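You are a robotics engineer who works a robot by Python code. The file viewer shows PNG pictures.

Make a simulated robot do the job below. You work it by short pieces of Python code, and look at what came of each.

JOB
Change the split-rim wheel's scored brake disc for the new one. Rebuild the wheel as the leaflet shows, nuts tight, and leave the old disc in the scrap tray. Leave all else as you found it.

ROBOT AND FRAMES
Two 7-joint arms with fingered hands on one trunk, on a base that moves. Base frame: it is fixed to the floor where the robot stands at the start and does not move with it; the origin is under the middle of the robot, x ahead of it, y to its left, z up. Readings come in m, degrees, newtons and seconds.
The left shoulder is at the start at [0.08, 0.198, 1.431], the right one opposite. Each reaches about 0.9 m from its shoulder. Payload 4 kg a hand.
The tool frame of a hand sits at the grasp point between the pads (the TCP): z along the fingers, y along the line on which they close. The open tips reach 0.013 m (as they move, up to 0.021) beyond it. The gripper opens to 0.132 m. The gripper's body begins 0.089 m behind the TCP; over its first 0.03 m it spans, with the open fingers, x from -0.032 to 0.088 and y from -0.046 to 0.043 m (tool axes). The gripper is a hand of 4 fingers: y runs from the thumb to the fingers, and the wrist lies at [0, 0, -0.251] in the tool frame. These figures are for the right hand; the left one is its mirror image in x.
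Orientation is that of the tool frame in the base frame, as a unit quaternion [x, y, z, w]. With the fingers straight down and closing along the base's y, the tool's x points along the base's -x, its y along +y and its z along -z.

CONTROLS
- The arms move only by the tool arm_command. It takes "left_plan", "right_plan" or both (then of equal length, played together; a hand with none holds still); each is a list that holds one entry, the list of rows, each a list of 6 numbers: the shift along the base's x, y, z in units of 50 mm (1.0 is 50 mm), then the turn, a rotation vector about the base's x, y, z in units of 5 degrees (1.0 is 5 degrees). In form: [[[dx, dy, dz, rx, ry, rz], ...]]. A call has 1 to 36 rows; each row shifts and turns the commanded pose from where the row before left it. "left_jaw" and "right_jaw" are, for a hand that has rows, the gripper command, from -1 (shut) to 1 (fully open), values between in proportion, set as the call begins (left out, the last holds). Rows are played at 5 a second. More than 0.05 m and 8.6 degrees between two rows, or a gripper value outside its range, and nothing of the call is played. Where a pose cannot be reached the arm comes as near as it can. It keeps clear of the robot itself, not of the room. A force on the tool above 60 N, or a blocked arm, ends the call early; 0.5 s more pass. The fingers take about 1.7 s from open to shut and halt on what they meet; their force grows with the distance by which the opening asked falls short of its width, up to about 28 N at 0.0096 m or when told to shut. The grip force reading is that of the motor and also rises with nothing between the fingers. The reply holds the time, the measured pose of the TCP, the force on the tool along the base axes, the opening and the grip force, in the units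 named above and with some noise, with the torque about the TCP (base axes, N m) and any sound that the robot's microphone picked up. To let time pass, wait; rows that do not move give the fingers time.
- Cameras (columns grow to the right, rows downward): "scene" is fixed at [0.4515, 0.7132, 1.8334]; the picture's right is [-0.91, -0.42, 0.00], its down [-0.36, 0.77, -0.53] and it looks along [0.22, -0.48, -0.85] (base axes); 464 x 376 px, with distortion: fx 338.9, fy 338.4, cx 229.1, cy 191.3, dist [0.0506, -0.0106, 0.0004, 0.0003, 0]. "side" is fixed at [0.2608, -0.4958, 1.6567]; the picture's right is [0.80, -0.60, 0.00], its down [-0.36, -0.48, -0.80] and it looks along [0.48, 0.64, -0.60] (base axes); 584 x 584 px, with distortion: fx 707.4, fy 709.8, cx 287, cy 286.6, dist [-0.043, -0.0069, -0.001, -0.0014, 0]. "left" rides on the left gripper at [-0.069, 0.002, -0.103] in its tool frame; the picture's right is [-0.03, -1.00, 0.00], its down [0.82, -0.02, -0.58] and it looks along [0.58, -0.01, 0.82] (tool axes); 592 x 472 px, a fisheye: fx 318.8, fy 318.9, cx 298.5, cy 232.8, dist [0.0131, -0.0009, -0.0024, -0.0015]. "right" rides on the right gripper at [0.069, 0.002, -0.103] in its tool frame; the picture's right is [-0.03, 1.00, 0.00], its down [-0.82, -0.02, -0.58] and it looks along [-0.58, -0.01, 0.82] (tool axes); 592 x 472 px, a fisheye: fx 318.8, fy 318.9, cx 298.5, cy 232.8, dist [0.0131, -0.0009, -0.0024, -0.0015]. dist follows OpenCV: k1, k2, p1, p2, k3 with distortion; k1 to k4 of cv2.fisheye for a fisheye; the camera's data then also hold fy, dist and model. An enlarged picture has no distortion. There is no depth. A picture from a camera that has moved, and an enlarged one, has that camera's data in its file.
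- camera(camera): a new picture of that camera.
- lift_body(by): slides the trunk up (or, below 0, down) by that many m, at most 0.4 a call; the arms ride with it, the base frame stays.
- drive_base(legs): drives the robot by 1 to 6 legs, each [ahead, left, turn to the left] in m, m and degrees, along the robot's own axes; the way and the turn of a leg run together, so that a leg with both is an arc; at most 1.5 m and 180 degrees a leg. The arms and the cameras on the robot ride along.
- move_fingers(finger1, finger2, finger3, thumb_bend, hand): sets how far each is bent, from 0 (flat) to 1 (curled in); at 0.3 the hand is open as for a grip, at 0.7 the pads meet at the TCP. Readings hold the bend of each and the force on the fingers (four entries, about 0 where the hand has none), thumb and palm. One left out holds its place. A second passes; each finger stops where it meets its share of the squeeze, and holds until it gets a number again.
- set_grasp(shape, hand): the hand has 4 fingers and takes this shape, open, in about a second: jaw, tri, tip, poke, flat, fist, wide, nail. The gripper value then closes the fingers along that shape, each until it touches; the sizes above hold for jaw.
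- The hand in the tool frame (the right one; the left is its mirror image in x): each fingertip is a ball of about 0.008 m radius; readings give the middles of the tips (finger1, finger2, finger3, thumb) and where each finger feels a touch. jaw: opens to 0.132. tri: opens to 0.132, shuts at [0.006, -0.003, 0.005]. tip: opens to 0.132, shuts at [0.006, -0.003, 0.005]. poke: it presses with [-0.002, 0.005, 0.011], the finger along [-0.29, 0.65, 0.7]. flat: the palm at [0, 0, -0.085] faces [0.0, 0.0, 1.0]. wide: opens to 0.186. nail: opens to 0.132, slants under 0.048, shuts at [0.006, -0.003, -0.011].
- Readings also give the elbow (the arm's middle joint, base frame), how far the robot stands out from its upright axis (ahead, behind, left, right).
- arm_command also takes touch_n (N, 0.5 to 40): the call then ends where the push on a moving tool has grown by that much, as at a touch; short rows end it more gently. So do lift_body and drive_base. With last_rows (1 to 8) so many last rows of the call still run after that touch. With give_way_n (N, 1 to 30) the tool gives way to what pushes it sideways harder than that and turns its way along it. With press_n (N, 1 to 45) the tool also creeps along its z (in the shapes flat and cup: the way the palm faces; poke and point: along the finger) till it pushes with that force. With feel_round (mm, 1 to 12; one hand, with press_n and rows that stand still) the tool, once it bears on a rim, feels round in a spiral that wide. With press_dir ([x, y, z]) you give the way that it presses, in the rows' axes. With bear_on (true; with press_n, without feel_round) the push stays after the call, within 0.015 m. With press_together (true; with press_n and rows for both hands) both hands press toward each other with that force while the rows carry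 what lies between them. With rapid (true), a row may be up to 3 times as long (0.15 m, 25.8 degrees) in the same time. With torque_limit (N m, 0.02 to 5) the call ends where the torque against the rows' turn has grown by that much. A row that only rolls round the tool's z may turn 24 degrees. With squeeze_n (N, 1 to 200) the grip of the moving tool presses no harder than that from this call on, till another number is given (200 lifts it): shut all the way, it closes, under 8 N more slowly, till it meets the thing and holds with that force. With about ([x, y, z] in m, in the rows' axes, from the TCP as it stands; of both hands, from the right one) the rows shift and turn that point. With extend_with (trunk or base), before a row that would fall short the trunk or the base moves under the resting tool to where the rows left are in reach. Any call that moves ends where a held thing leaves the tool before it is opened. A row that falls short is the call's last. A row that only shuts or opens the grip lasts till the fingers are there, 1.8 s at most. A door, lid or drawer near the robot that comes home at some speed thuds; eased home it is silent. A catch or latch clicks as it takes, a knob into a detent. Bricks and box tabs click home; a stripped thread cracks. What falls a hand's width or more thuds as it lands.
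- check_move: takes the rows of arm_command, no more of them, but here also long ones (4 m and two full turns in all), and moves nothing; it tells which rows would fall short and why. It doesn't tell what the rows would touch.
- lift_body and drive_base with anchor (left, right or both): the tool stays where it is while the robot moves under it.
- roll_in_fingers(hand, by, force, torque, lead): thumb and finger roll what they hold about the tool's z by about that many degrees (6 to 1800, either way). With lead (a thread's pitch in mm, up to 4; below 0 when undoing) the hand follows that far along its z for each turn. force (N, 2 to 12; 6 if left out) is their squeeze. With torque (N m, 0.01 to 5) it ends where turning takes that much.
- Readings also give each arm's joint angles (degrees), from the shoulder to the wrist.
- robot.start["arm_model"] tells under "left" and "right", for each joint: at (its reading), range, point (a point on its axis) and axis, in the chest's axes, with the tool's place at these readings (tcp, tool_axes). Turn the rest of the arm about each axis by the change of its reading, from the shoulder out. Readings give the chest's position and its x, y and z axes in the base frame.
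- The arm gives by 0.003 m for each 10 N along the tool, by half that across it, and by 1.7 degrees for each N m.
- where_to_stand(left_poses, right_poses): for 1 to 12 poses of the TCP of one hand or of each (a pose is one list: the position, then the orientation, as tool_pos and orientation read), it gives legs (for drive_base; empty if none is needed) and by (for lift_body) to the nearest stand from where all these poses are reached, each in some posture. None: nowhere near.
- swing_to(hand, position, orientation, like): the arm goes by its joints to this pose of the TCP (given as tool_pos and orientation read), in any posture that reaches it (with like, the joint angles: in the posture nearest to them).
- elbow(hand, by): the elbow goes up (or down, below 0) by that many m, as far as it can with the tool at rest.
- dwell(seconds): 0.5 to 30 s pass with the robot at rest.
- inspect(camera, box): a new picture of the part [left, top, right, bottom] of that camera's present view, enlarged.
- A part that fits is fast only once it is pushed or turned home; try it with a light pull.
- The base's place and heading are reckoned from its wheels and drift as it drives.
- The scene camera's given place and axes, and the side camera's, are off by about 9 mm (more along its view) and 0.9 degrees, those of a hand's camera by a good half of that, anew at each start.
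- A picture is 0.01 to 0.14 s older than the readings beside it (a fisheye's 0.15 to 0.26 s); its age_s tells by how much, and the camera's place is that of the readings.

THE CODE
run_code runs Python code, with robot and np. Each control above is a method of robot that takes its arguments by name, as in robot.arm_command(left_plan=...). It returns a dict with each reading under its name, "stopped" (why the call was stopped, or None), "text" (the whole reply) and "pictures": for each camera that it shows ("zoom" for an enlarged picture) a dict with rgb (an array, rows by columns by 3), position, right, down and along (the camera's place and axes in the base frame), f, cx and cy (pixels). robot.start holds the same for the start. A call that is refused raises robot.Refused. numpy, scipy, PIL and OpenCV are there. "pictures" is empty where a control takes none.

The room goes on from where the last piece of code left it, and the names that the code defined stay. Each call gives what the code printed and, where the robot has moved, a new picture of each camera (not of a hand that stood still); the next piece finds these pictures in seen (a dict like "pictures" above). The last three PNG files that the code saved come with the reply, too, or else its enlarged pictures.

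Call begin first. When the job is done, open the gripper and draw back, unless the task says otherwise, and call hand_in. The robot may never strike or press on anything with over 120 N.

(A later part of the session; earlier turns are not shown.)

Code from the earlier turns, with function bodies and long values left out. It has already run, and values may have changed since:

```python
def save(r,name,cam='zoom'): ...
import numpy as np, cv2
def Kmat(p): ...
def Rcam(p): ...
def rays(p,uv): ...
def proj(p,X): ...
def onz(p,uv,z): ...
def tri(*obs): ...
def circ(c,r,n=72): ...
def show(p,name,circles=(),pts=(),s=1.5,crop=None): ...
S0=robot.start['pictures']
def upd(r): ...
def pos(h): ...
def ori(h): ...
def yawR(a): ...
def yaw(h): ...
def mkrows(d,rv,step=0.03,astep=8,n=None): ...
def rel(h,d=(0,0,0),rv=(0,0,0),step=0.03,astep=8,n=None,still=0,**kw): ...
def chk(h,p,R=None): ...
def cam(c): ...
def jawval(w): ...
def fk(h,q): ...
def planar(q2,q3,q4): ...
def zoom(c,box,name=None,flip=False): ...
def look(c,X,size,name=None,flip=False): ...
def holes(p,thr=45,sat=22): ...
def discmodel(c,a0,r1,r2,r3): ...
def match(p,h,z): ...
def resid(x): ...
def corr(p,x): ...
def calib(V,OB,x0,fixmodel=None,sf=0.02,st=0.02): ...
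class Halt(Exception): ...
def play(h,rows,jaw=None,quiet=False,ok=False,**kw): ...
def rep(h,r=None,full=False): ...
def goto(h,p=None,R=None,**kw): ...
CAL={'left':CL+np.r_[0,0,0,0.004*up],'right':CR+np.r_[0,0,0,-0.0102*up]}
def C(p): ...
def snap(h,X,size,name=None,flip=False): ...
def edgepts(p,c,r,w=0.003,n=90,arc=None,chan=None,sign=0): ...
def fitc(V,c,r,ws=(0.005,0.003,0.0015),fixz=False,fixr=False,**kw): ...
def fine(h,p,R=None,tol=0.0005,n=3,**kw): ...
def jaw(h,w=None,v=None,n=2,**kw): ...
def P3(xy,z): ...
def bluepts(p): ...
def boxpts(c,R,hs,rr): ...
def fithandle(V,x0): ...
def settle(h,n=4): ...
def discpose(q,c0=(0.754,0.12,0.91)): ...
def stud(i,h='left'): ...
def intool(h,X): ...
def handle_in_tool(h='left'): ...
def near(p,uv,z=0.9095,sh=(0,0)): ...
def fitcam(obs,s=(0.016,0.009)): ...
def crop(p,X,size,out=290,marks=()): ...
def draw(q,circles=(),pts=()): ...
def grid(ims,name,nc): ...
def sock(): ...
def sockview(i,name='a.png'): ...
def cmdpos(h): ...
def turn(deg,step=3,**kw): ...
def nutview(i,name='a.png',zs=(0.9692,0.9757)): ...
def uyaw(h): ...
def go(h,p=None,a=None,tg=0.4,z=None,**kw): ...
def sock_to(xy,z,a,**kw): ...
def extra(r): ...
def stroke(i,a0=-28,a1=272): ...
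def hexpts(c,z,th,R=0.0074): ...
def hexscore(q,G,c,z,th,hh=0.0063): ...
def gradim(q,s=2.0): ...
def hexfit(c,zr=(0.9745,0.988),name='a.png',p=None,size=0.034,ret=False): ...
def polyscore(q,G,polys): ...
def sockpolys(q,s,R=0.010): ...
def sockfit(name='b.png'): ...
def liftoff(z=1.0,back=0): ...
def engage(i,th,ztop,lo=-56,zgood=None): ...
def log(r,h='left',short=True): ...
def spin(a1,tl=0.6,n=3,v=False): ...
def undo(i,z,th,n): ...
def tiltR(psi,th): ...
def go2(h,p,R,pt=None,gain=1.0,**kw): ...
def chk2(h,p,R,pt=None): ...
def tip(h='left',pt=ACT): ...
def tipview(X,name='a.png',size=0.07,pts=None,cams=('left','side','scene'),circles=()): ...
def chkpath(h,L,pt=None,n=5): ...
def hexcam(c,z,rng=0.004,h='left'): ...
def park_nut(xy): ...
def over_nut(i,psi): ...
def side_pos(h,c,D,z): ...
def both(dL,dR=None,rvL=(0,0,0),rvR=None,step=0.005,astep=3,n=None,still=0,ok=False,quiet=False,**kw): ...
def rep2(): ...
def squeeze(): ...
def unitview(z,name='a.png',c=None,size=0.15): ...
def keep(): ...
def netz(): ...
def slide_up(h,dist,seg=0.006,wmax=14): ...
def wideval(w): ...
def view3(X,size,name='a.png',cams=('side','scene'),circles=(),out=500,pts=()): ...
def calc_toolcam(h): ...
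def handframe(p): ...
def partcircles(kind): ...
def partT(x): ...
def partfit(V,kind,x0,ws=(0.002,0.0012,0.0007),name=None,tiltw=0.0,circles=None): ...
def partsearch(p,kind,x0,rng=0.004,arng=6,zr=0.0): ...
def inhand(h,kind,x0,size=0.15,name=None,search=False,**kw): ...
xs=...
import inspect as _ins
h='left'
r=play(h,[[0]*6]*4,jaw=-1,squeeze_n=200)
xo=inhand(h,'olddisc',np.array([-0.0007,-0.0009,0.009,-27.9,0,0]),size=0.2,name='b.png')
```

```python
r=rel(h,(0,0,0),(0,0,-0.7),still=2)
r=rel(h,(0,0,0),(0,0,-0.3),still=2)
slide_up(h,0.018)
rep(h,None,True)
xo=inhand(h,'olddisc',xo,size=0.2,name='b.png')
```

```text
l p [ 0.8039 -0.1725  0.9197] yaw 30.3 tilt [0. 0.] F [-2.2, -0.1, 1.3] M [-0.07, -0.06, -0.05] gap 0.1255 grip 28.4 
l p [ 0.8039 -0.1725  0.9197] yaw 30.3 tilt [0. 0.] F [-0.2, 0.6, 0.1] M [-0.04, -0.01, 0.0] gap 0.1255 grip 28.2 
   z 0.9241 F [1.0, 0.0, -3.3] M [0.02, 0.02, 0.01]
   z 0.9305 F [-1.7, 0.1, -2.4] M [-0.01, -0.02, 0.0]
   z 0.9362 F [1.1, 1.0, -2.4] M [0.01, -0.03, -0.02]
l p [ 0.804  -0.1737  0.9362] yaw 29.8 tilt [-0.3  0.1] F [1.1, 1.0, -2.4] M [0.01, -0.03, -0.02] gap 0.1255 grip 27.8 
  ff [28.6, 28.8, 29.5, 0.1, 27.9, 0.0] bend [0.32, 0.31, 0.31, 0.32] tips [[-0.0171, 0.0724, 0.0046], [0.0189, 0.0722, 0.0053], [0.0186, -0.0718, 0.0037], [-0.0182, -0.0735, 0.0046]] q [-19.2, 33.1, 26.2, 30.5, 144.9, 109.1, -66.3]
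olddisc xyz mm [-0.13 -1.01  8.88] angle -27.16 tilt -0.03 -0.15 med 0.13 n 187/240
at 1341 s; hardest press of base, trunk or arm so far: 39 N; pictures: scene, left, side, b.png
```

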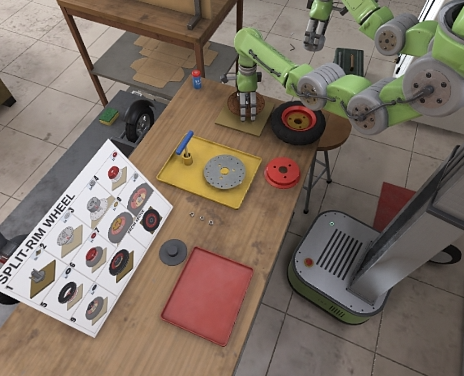

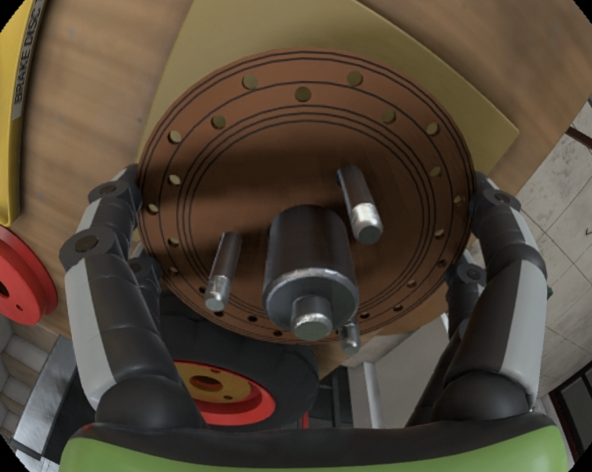

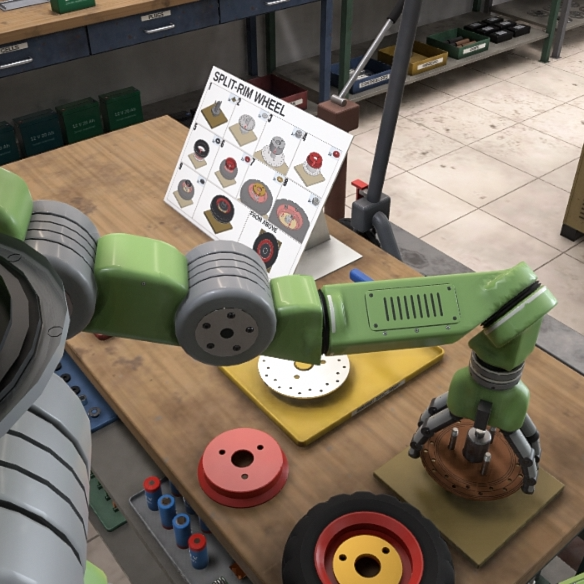

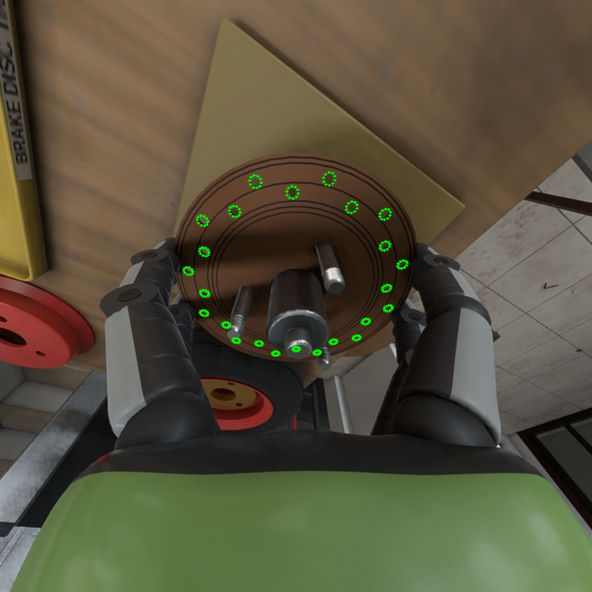

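```python
slide_up(h,0.030)
r=robot.dwell(seconds=1.0); upd(r); rep(h,r,True)
xo=inhand(h,'olddisc',xo,size=0.2,name='b.png')
DREF=dict(cmd=cmdpos(h).copy(),pos=pos(h).copy(),yaw=yaw(h),xo=xo.copy(),pic=snap(h,[0.805,-0.172,0.979],0.12,'c.png'))
print(DREF['cmd'],DREF['pos'],DREF['yaw'])
```

```text
z 0.9415 F [1.4, 0.5, -3.0] M [0.0, 0.04, -0.03]
   z 0.9481 F [-0.5, 0.2, -3.6] M [0.02, -0.02, -0.01]
   z 0.9548 F [1.1, -0.3, -2.8] M [0.01, -0.02, -0.05]
   z 0.9586 F [1.5, 0.3, -2.7] M [0.02, -0.01, -0.01]
   z 0.9653 F [-1.6, -0.5, -4.2] M [0.0, -0.07, -0.02]
l p [ 0.8059 -0.1725  0.9653] yaw 29.8 tilt [-0.1  0.1] F [-1.5, -1.3, -3.5] M [0.0, 0.02, -0.04] gap 0.1255 grip 28.2 
  ff [28.3, 28.9, 30.3, 0.0, 26.7, 0.0] bend [0.32, 0.31, 0.31, 0.32] tips [[-0.0184, 0.0717, 0.0051], [0.0189, 0.0722, 0.0053], [0.018, -0.0725, 0.0046], [-0.0191, -0.0731, 0.0048]] q [-19.1, 31.5, 31.3, 31.2, 141.8, 115.1, -69.5]
olddisc xyz mm [-0.25 -1.2   8.55] angle -26.78 tilt 0.10 -0.08 med 0.15 n 198/240
[ 0.8052 -0.1725  0.9675] [ 0.8059 -0.1725  0.9653] 29.796274987222084
at 1351 s; hardest press of base, trunk or arm so far: 39 N; pictures: scene, left, side, b.png, c.png
```

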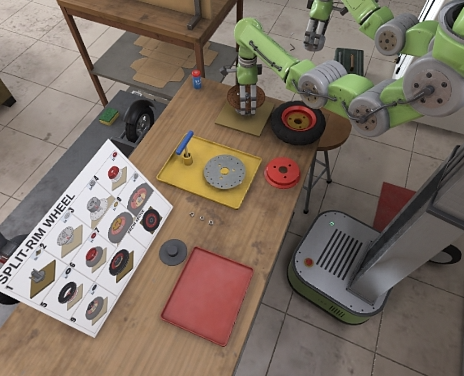

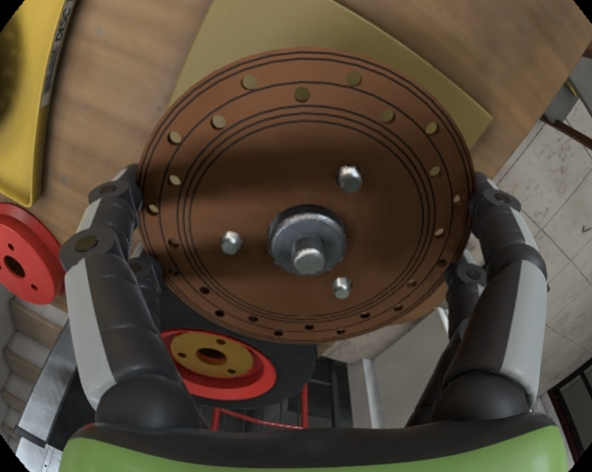

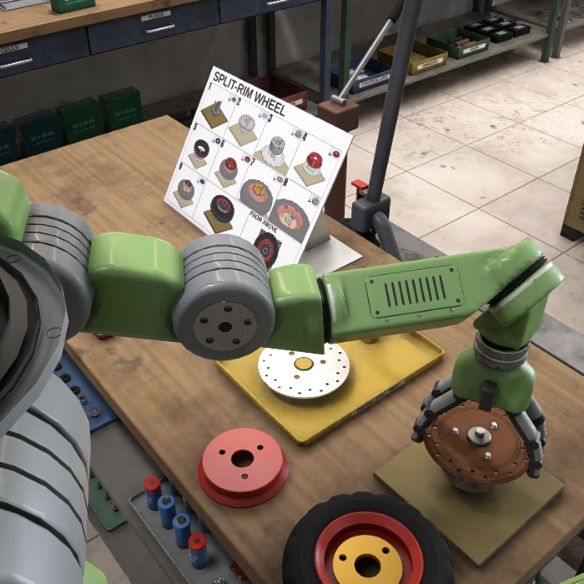

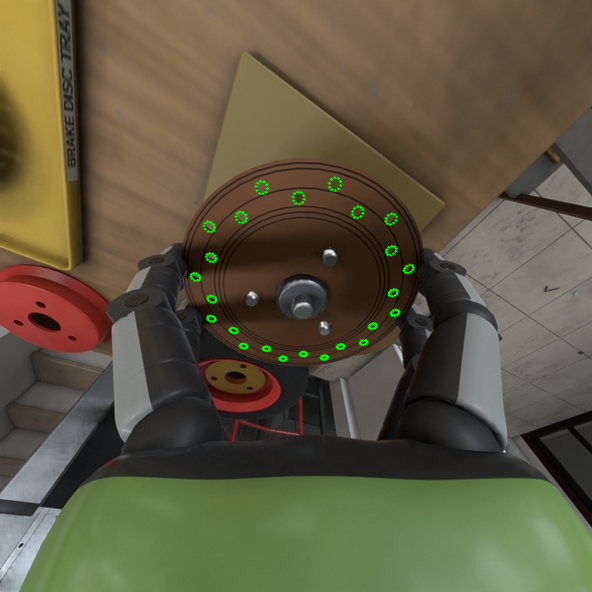

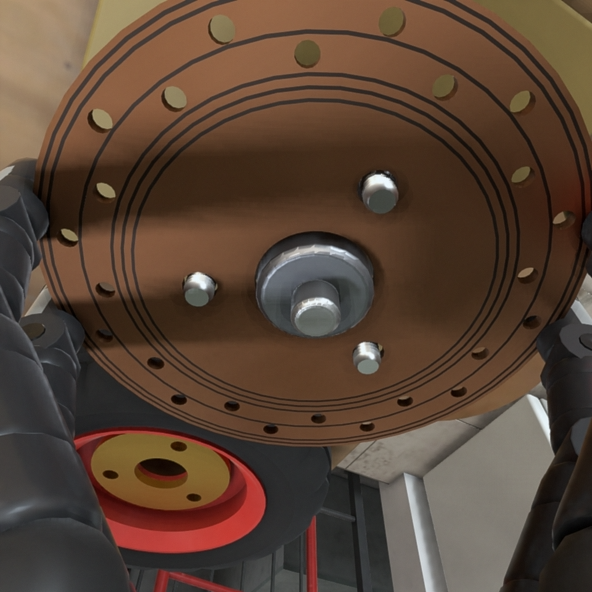

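```python
slide_up(h,0.018)
r=rel(h,(0,0,0.032),step=0.004,still=1)
xo=inhand(h,'olddisc',xo,size=0.2)
T4=onz(corr(S0['side'],CAL['side']),[(46,276),(133,240),(194,292),(102,338)],0.893); print(T4,T4.mean(0))
view3([0.62,0.50,0.89],0.4,'a.png',cams=('scene',),out=700,pts=list(T4)+[T4.mean(0)])
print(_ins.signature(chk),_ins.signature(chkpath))
```

```text
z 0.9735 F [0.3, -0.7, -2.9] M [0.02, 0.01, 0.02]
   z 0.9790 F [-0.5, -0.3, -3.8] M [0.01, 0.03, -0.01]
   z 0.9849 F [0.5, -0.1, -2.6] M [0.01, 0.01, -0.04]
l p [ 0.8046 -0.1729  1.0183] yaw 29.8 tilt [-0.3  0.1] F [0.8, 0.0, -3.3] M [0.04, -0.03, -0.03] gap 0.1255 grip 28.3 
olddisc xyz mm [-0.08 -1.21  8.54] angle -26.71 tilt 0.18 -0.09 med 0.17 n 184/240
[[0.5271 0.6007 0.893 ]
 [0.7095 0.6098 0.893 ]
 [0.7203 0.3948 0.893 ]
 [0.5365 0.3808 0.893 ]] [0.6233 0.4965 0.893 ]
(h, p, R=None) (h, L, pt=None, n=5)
at 1359 s; hardest press of base, trunk or arm so far: 39 N; pictures: scene, left, side, a.png
```

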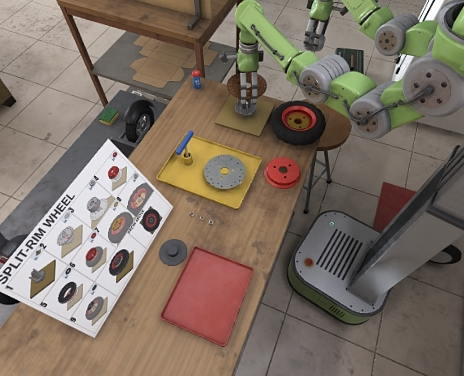

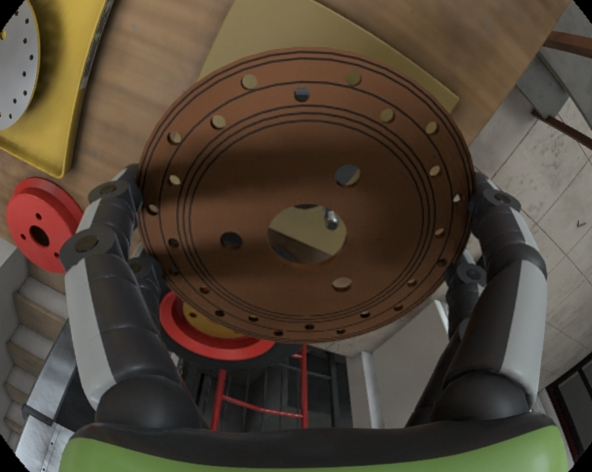

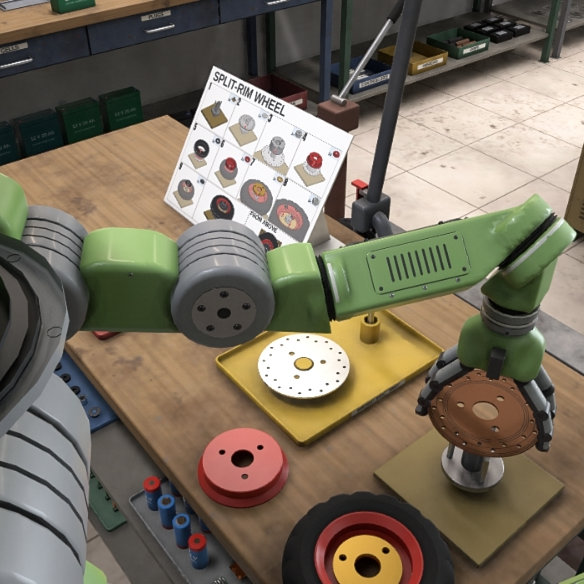

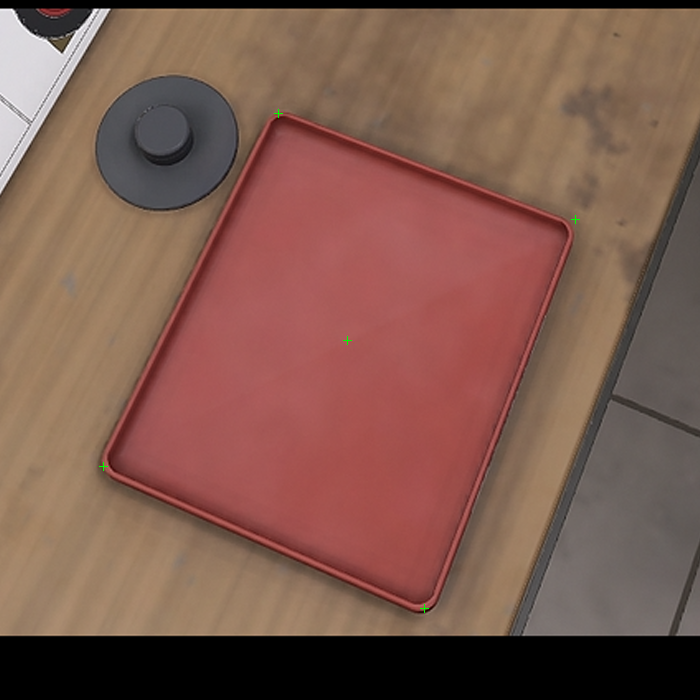

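```python
print(chk(h,[0.623,0.498,0.90],yawR(3)))
r=go(h,[0.73,-0.04,1.018],25,step=0.007,still=1)
xo=inhand(h,'olddisc',xo,size=0.2)
r=go(h,[0.69,0.14,0.99],15,step=0.008,still=1)
xo=inhand(h,'olddisc',xo,size=0.2)
if xo[2]>0.005:
    r=go(h,[0.65,0.32,0.96],8,step=0.008,still=1)
    xo=inhand(h,'olddisc',xo,size=0.2)
    r=go(h,[0.623,0.498,0.94],3,step=0.008,still=1)
    xo=inhand(h,'olddisc',xo,size=0.2)
rep(h,None,True); rep('right',None,True)
view3([0.62,0.50,0.90],0.35,'a.png',cams=('scene',),out=700)
```

```text
every row is in reach
left fingertips at the last pose, as now bent (base frame): [[0.637, 0.57, 0.894], [0.601, 0.569, 0.894], [0.609, 0.425, 0.895], [0.645, 0.426, 0.894]]
l p [ 0.7303 -0.0395  1.0163] yaw 25.2 tilt [ 0.  -0.1] F [0.0, -0.2, -3.6] M [0.01, -0.03, -0.02] gap 0.1255 grip 27.8 
olddisc xyz mm [-0.02 -1.22  8.51] angle -26.60 tilt 0.13 -0.03 med 0.19 n 187/240
l p [0.6888 0.1392 0.9883] yaw 15.2 tilt [0.2 0. ] F [0.2, -1.3, -3.3] M [-0.01, 0.01, -0.02] gap 0.1255 grip 28.3 
olddisc xyz mm [-0.15 -1.14  8.25] angle -26.44 tilt -0.04 0.01 med 0.16 n 187/240
l p [0.6515 0.3199 0.9597] yaw 7.8 tilt [0.1 0. ] F [0.0, -0.3, -3.4] M [0.04, -0.02, 0.0] gap 0.1255 grip 28.1 
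olddisc xyz mm [-0.06 -1.09  8.23] angle -26.27 tilt -0.09 0.02 med 0.15 n 194/240
l p [0.6232 0.4986 0.9392] yaw 3.4 tilt [ 0.2 -0.2] F [0.1, 1.0, -3.1] M [-0.02, 0.03, 0.05] gap 0.1254 grip 28.0 
olddisc xyz mm [ 0.04 -1.17  8.23] angle -26.22 tilt 0.01 -0.15 med 0.14 n 200/240
l p [0.6232 0.4986 0.9392] yaw 3.4 tilt [ 0.2 -0.2] F [0.1, 1.0, -3.1] M [-0.02, 0.03, 0.05] gap 0.1254 grip 28.0 
  ff [29.1, 27.6, 30.6, 0.0, 26.0, 0.0] bend [0.32, 0.32, 0.31, 0.32] tips [[-0.0184, 0.0717, 0.0051], [0.0189, 0.0722, 0.0053], [0.018, -0.0725, 0.0046], [-0.0187, -0.073, 0.0057]] q [62.1, 10.3, 58.0, 19.9, 146.4, 106.6, -172.7]
r p [ 0.6654 -0.4987  1.0387] yaw 0.1 tilt [0.2 0.1] F [-0.3, -0.4, -3.0] M [0.0, 0.04, 0.0] gap 0.0644 grip 27.8 
  ff [27.9, 28.2, 28.1, 0.0, 29.6, 0.1] bend [0.51, 0.51, 0.5, 0.5] tips [[0.0183, 0.0384, 0.0047], [-0.0179, 0.0391, 0.0052], [-0.0175, -0.0413, 0.0044], [0.0183, -0.0419, 0.0051]] q [16.9, 5.1, 51.1, 58.0, 117.9, 150.8, 0.9]
at 1382 s; hardest press of base, trunk or arm so far: 39 N; pictures: scene, left, side, a.png
```

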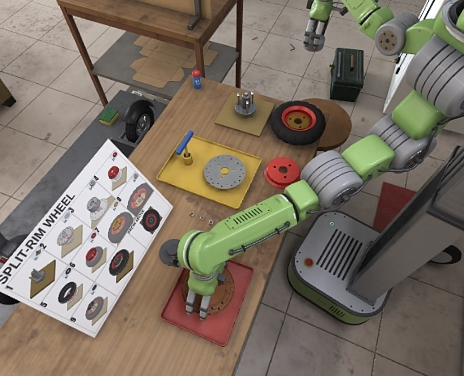

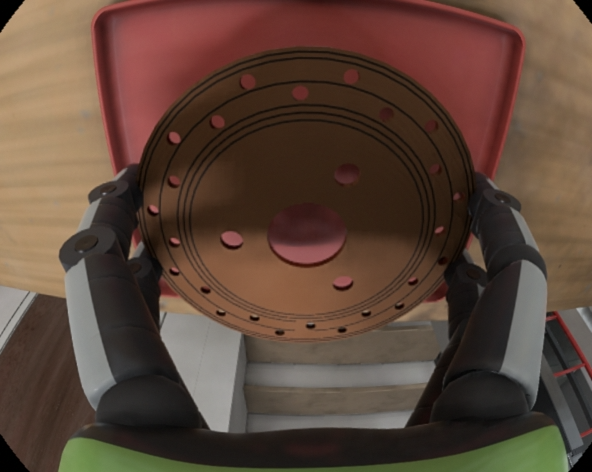

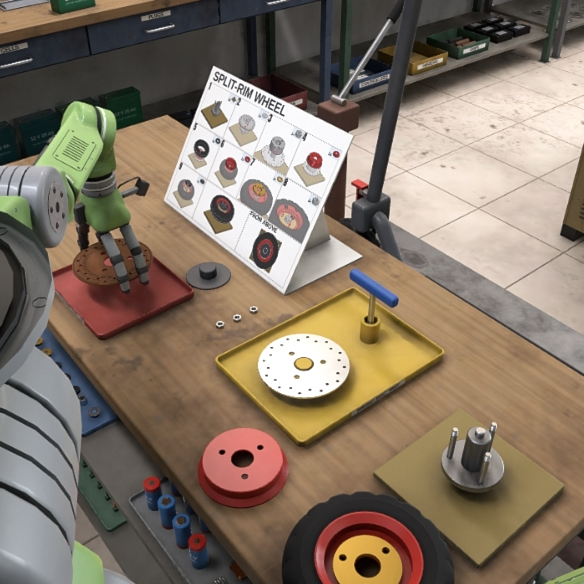

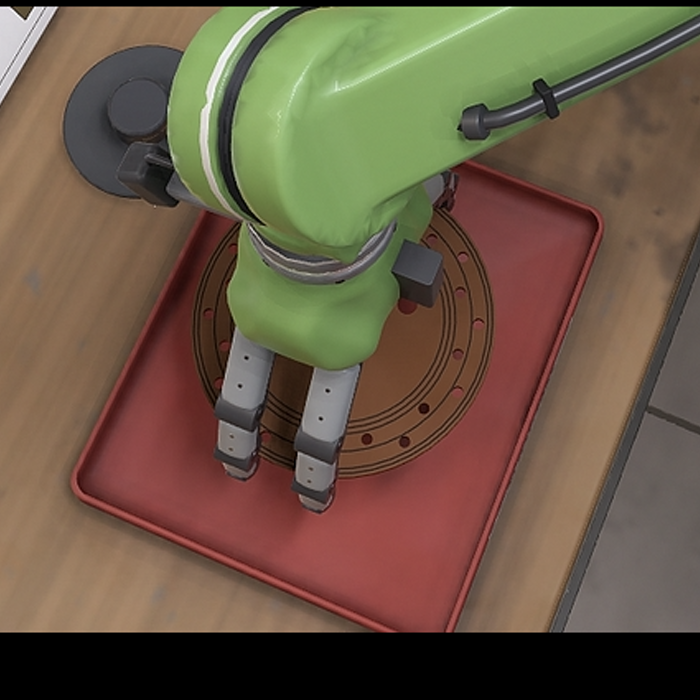

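```python
r=go(h,z=0.908,step=0.005,still=1)
r=rel(h,(0,0,-0.014),step=0.001,touch_n=2.5); print(r['stopped'])
r=rel(h,(0,0,0.0015),step=0.001,still=1)
for w in (0.126,0.130,0.134,0.138,0.146):
    r=play(h,[[0]*6]*3,jaw=wideval(w),squeeze_n=10); print([l for l in r['text'].split('\n') if 'sound' in l.lower() or 'thud' in l.lower()])
r=play(h,[[0]*6]*3,jaw=wideval(0.152))
view3([0.62,0.50,0.90],0.30,'a.png',cams=('side','scene',),out=600)
```

```text
l p [0.6236 0.4968 0.9073] yaw 2.9 tilt [ 0.2 -0.2] F [-0.7, 0.6, -3.1] M [0.02, -0.02, -0.01] gap 0.1254 grip 28.1 
l p [0.6238 0.4987 0.8961] yaw 2.9 tilt [ 0.2 -0.2] F [-0.7, -0.4, -2.0] M [0.03, 0.01, -0.03] gap 0.1254 grip 27.7 STOP
stopped in row 14 (left hand): the force on the tool changed by as much as was asked; the commanded pose now lies on the row's line, as far along as the tool got
l p [0.6233 0.4983 0.8987] yaw 2.9 tilt [ 0.2 -0.2] F [-0.6, 0.1, -2.6] M [0.03, 0.03, 0.02] gap 0.1254 grip 28.2 
l p [0.6234 0.4982 0.8991] yaw 2.9 tilt [ 0.2 -0.2] F [-0.2, 0.2, 0.4] M [-0.02, -0.01, -0.01] gap 0.1268 grip 0.1 
[]
l p [0.6231 0.4981 0.899 ] yaw 2.9 tilt [ 0.2 -0.2] F [-0.9, 0.1, 0.2] M [0.05, -0.01, -0.01] gap 0.1295 grip 0.0 
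[]
l p [0.6231 0.4982 0.899 ] yaw 2.9 tilt [ 0.2 -0.2] F [-0.2, -0.1, 0.0] M [0.01, 0.02, -0.02] gap 0.1326 grip 0.2 
[]
l p [0.6231 0.4982 0.899 ] yaw 2.9 tilt [ 0.2 -0.2] F [0.7, -0.7, -0.8] M [0.01, -0.01, -0.01] gap 0.1356 grip 0.0 
[]
l p [0.6231 0.4982 0.899 ] yaw 2.9 tilt [ 0.2 -0.2] F [0.2, 0.7, -0.4] M [-0.01, -0.03, 0.01] gap 0.1428 grip 0.0 
[]
l p [0.6231 0.4982 0.899 ] yaw 2.9 tilt [ 0.2 -0.2] F [-0.5, 0.3, 0.3] M [0.02, 0.0, 0.07] gap 0.1501 grip 0.1
at 1398 s; hardest press of base, trunk or arm so far: 39 N; pictures: scene, left, side, a.png
```

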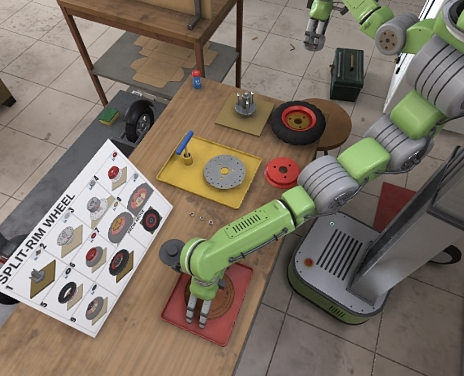

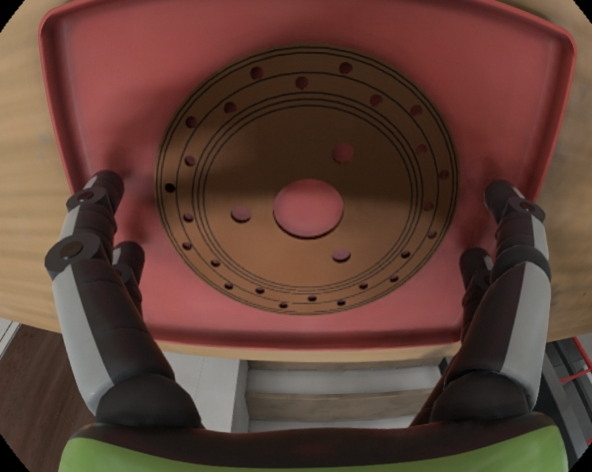

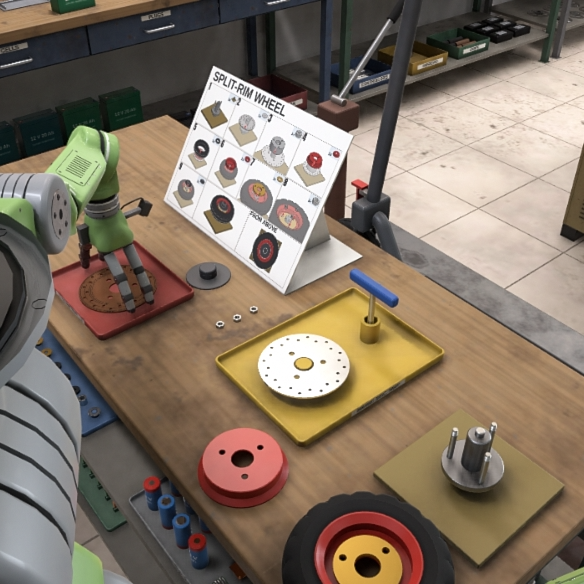

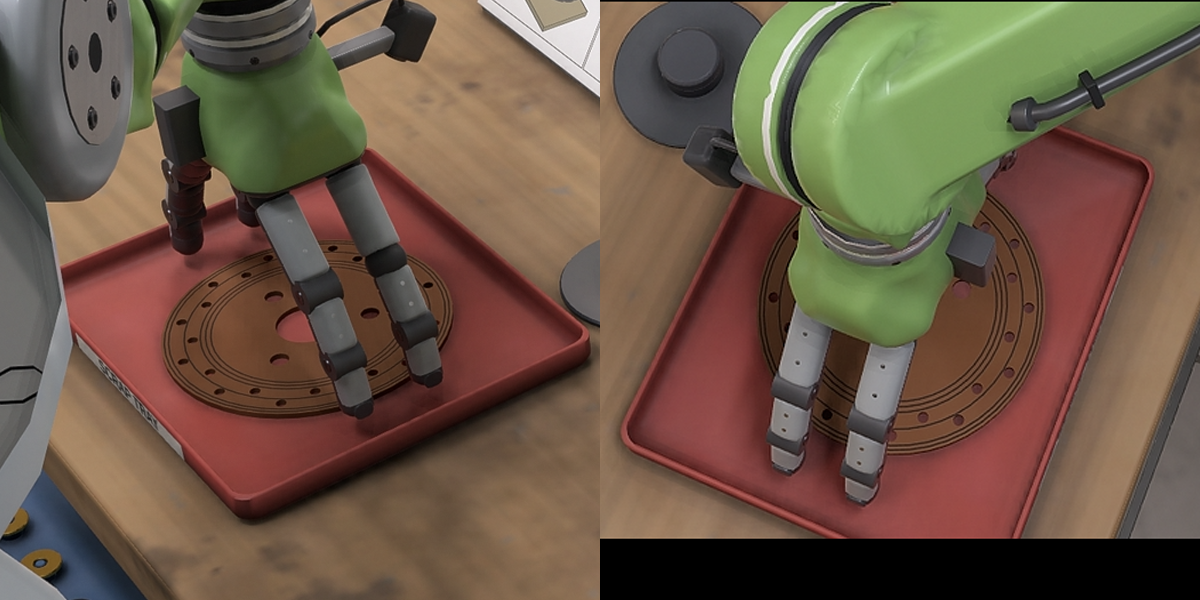

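```python
r=go(h,z=0.98,step=0.02)
p=robot.inspect(camera='side',box=[160,60,360,300])['pictures']['zoom']['rgb']
from PIL import Image
Image.fromarray(p).resize((int(p.shape[1]*1.6),int(p.shape[0]*1.6)),Image.LANCZOS).save('a.png')
r=go(h,[0.70,0.25,0.99],0,step=0.025)
r=go(h,[0.753,0.1195,0.96],0,step=0.02,still=2)
pn=snap(h,[0.753,0.1195,0.9095],0.18)
xn=partfit([pn],'disc',np.array([0.753,0.1195,0.9095,90.9,0,0]),name='b.png')
```

```text
l p [0.6238 0.4976 0.9795] yaw 3.0 tilt [-0.1  0.2] F [-0.2, -0.4, 0.6] M [0.07, 0.0, 0.0] gap 0.1502 grip 0.0 
l p [0.6994 0.2487 0.9907] yaw 0.3 tilt [-0.2  0.1] F [0.4, 0.7, 0.3] M [0.0, 0.0, -0.01] gap 0.1502 grip 0.0 
l p [0.7524 0.1181 0.9588] yaw -0.2 tilt [-0.1 -0.2] F [-0.4, -0.5, -0.4] M [0.01, 0.07, 0.01] gap 0.1502 grip 0.1 
disc xyz mm [751.   119.37 906.88] angle 90.59 tilt 1.00 2.22 med 0.22 n 118/300
at 1405 s; hardest press of base, trunk or arm so far: 39 N; pictures: scene, left, side, a.png, b.png
```

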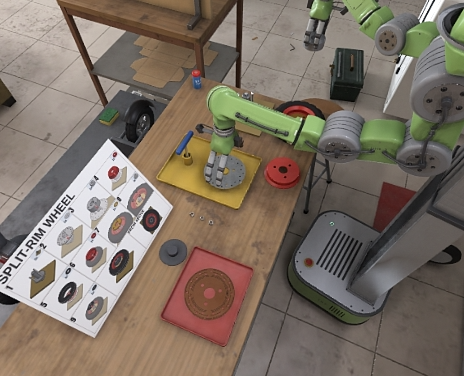

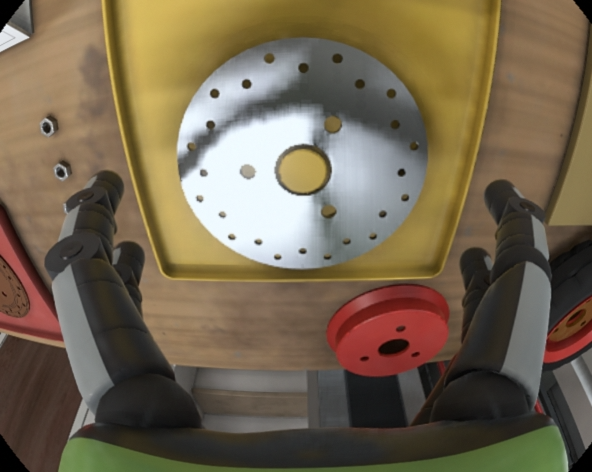

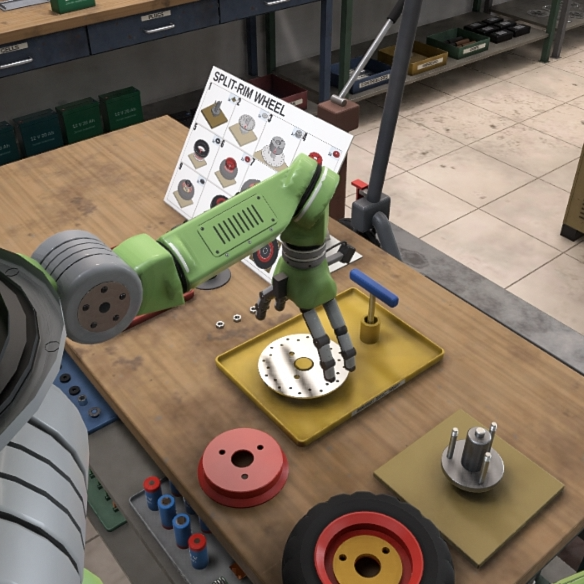

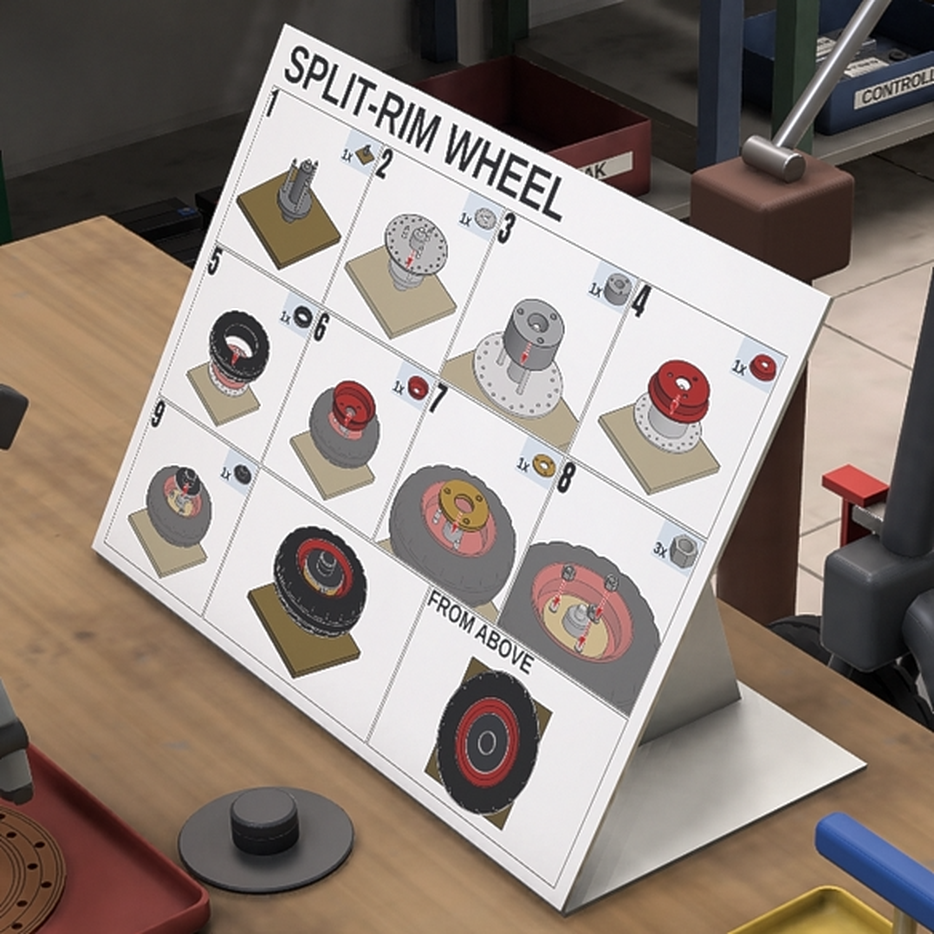

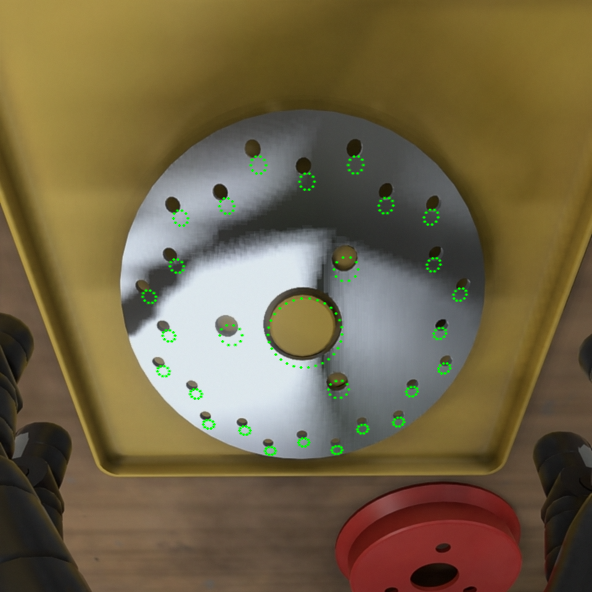

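```python
x0=partsearch(pn,'disc',np.array([0.755,0.120,0.9095,90.9,0,0]),0.005,3,0.004); print(x0)
xn=partfit([pn],'disc',x0,name='b.png')
```

```text
[ 0.756   0.121   0.9095 90.9     0.      0.    ]
disc xyz mm [755.88 120.51 909.12] angle 90.80 tilt 0.06 0.05 med 0.09 n 291/300
at 1405 s; hardest press of base, trunk or arm so far: 39 N; pictures: b.png
```

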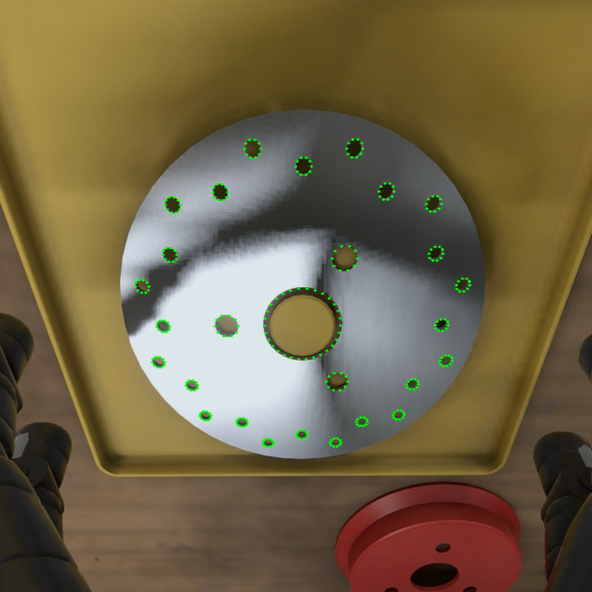

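```python
pl=cam('left') if False else None
q=seen['left'] if 'left' in seen else None
pl=snap(h,[0.755,0.12,0.893],0.34,'a.png')
r=go(h,[0.7555,0.1212,0.925],0,step=0.005,still=2)
pn=snap(h,[0.755,0.12,0.9095],0.2)
xn=partfit([pn],'disc',partsearch(pn,'disc',xn,0.002,1.5,0.002),name='b.png')
view3([0.755,0.12,0.91],0.3,'c.png',cams=('side','scene',),out=600)
```

```text
l p [0.7543 0.1217 0.9246] yaw -0.1 tilt [-0.1 -0.2] F [-0.3, -0.8, -0.4] M [0.0, 0.0, 0.04] gap 0.1502 grip 0.1 
disc xyz mm [754.43 119.82 911.81] angle 90.90 tilt 0.00 -0.04 med 0.13 n 284/300
at 1408 s; hardest press of base, trunk or arm so far: 39 N; pictures: scene, left, side, a.png, b.png, c.png
```

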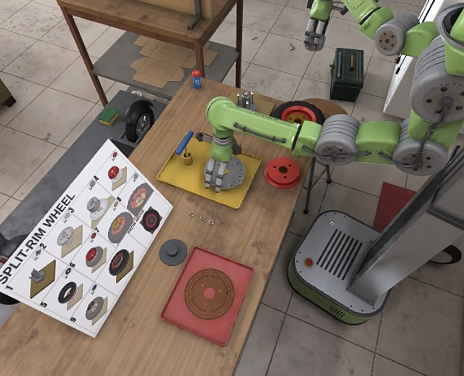

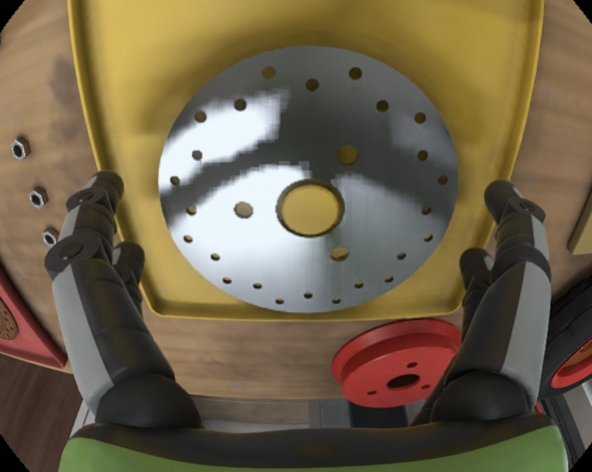

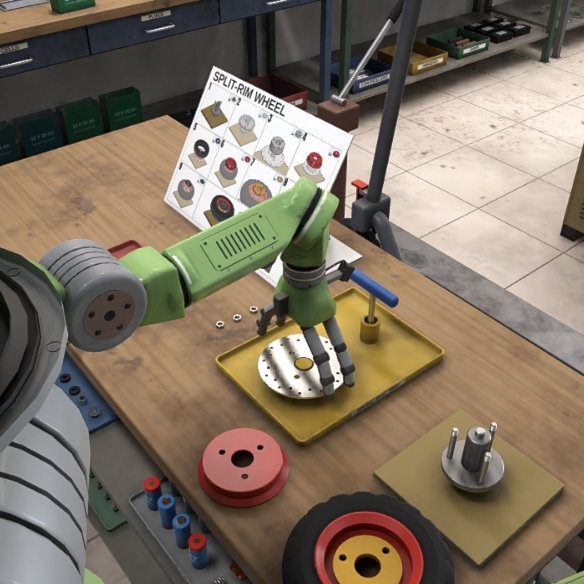

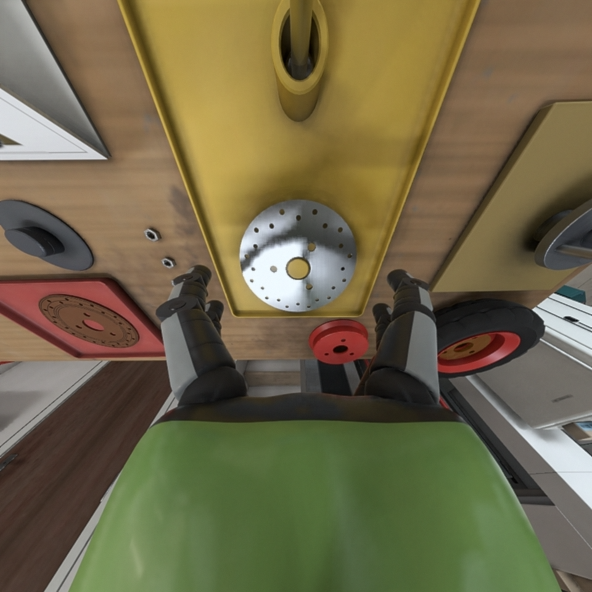

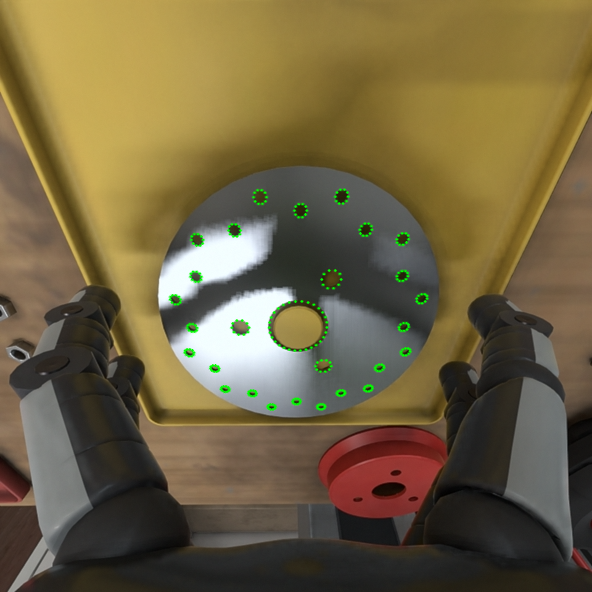

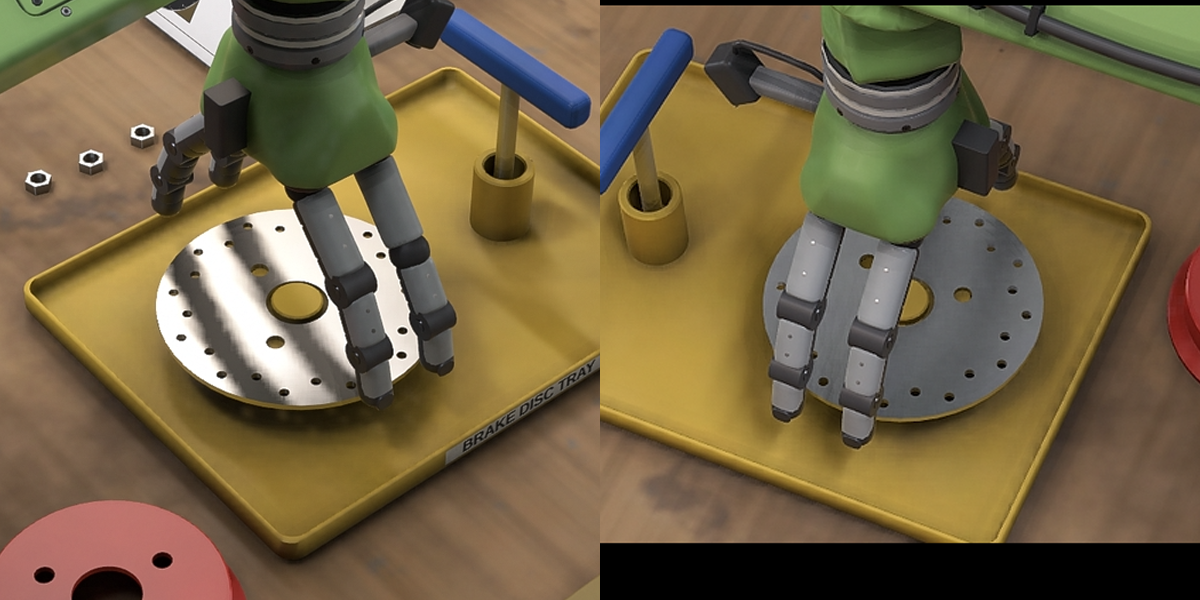

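```python
print(onz(pl,[(208,268),(384,258),(160,120),(443,100)],0.893))
r=go(h,[0.7555,0.1208,0.902],0,step=0.002,still=1,touch_n=3)
x=inhand(h,'disc',np.array([0,-0.001,0.009,90.9,0,0]),size=0.2,search=True)
r=play(h,[[0]*6]*4,jaw=wideval(0.125),squeeze_n=8); rep(h,r,True)
r=play(h,[[0]*6]*4,jaw=-1,squeeze_n=200); rep(h,r,True)
xn=inhand(h,'disc',x,size=0.2,name='b.png',search=True)
view3([0.755,0.12,0.91],0.25,'c.png',cams=('side','scene',),out=600)
```

```text
[[0.7485 0.2412 0.893 ]
 [0.7646 0.0088 0.893 ]
 [0.877  0.2341 0.893 ]
 [0.8896 0.0111 0.893 ]]
l p [0.7546 0.1215 0.9006] yaw -0.2 tilt [-0.1 -0.2] F [0.1, -0.3, -0.8] M [0.03, 0.02, -0.01] gap 0.1502 grip 0.0 
disc xyz mm [-0.16 -2.95  9.12] angle 91.13 tilt 0.08 -0.11 med 0.17 n 255/300
l p [0.7548 0.121  0.901 ] yaw 0.2 tilt [0. 0.] F [0.6, -0.8, 1.8] M [-0.01, 0.05, 0.05] gap 0.1302 grip 7.9 
l p [0.7548 0.121  0.901 ] yaw 0.2 tilt [0. 0.] F [0.6, -0.8, 1.8] M [-0.01, 0.05, 0.05] gap 0.1302 grip 7.9 
  ff [8.5, 6.0, 9.3, 0.0, 5.0, 0.1] bend [0.32, 0.31, 0.28, 0.31] tips [[-0.0184, 0.0708, 0.0059], [0.0175, 0.0721, 0.0051], [0.018, -0.0774, 0.0037], [-0.0191, -0.0762, 0.0027]] q [12.6, -8.5, 65.7, 33.3, 144.6, 109.9, -128.1]
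l p [0.7546 0.1211 0.9011] yaw 0.1 tilt [ 0.1 -0.1] F [0.6, -0.1, 1.4] M [-0.09, -0.06, -0.02] gap 0.1255 grip 27.6 
l p [0.7546 0.1211 0.9011] yaw 0.1 tilt [ 0.1 -0.1] F [0.6, -0.1, 1.4] M [-0.09, -0.06, -0.02] gap 0.1255 grip 27.6 
  ff [31.5, 27.2, 30.8, 0.0, 28.0, 0.0] bend [0.33, 0.33, 0.29, 0.32] tips [[-0.0182, 0.069, 0.0062], [0.0179, 0.0682, 0.006], [0.0177, -0.0748, 0.0043], [-0.0187, -0.0748, 0.0033]] q [12.6, -8.7, 65.8, 33.4, 144.8, 109.8, -128.2]
disc xyz mm [-0.41 -3.27  8.47] angle 92.42 tilt 0.06 0.06 med 0.17 n 256/300
at 1415 s; hardest press of base, trunk or arm so far: 39 N; pictures: scene, left, side, b.png, c.png
```

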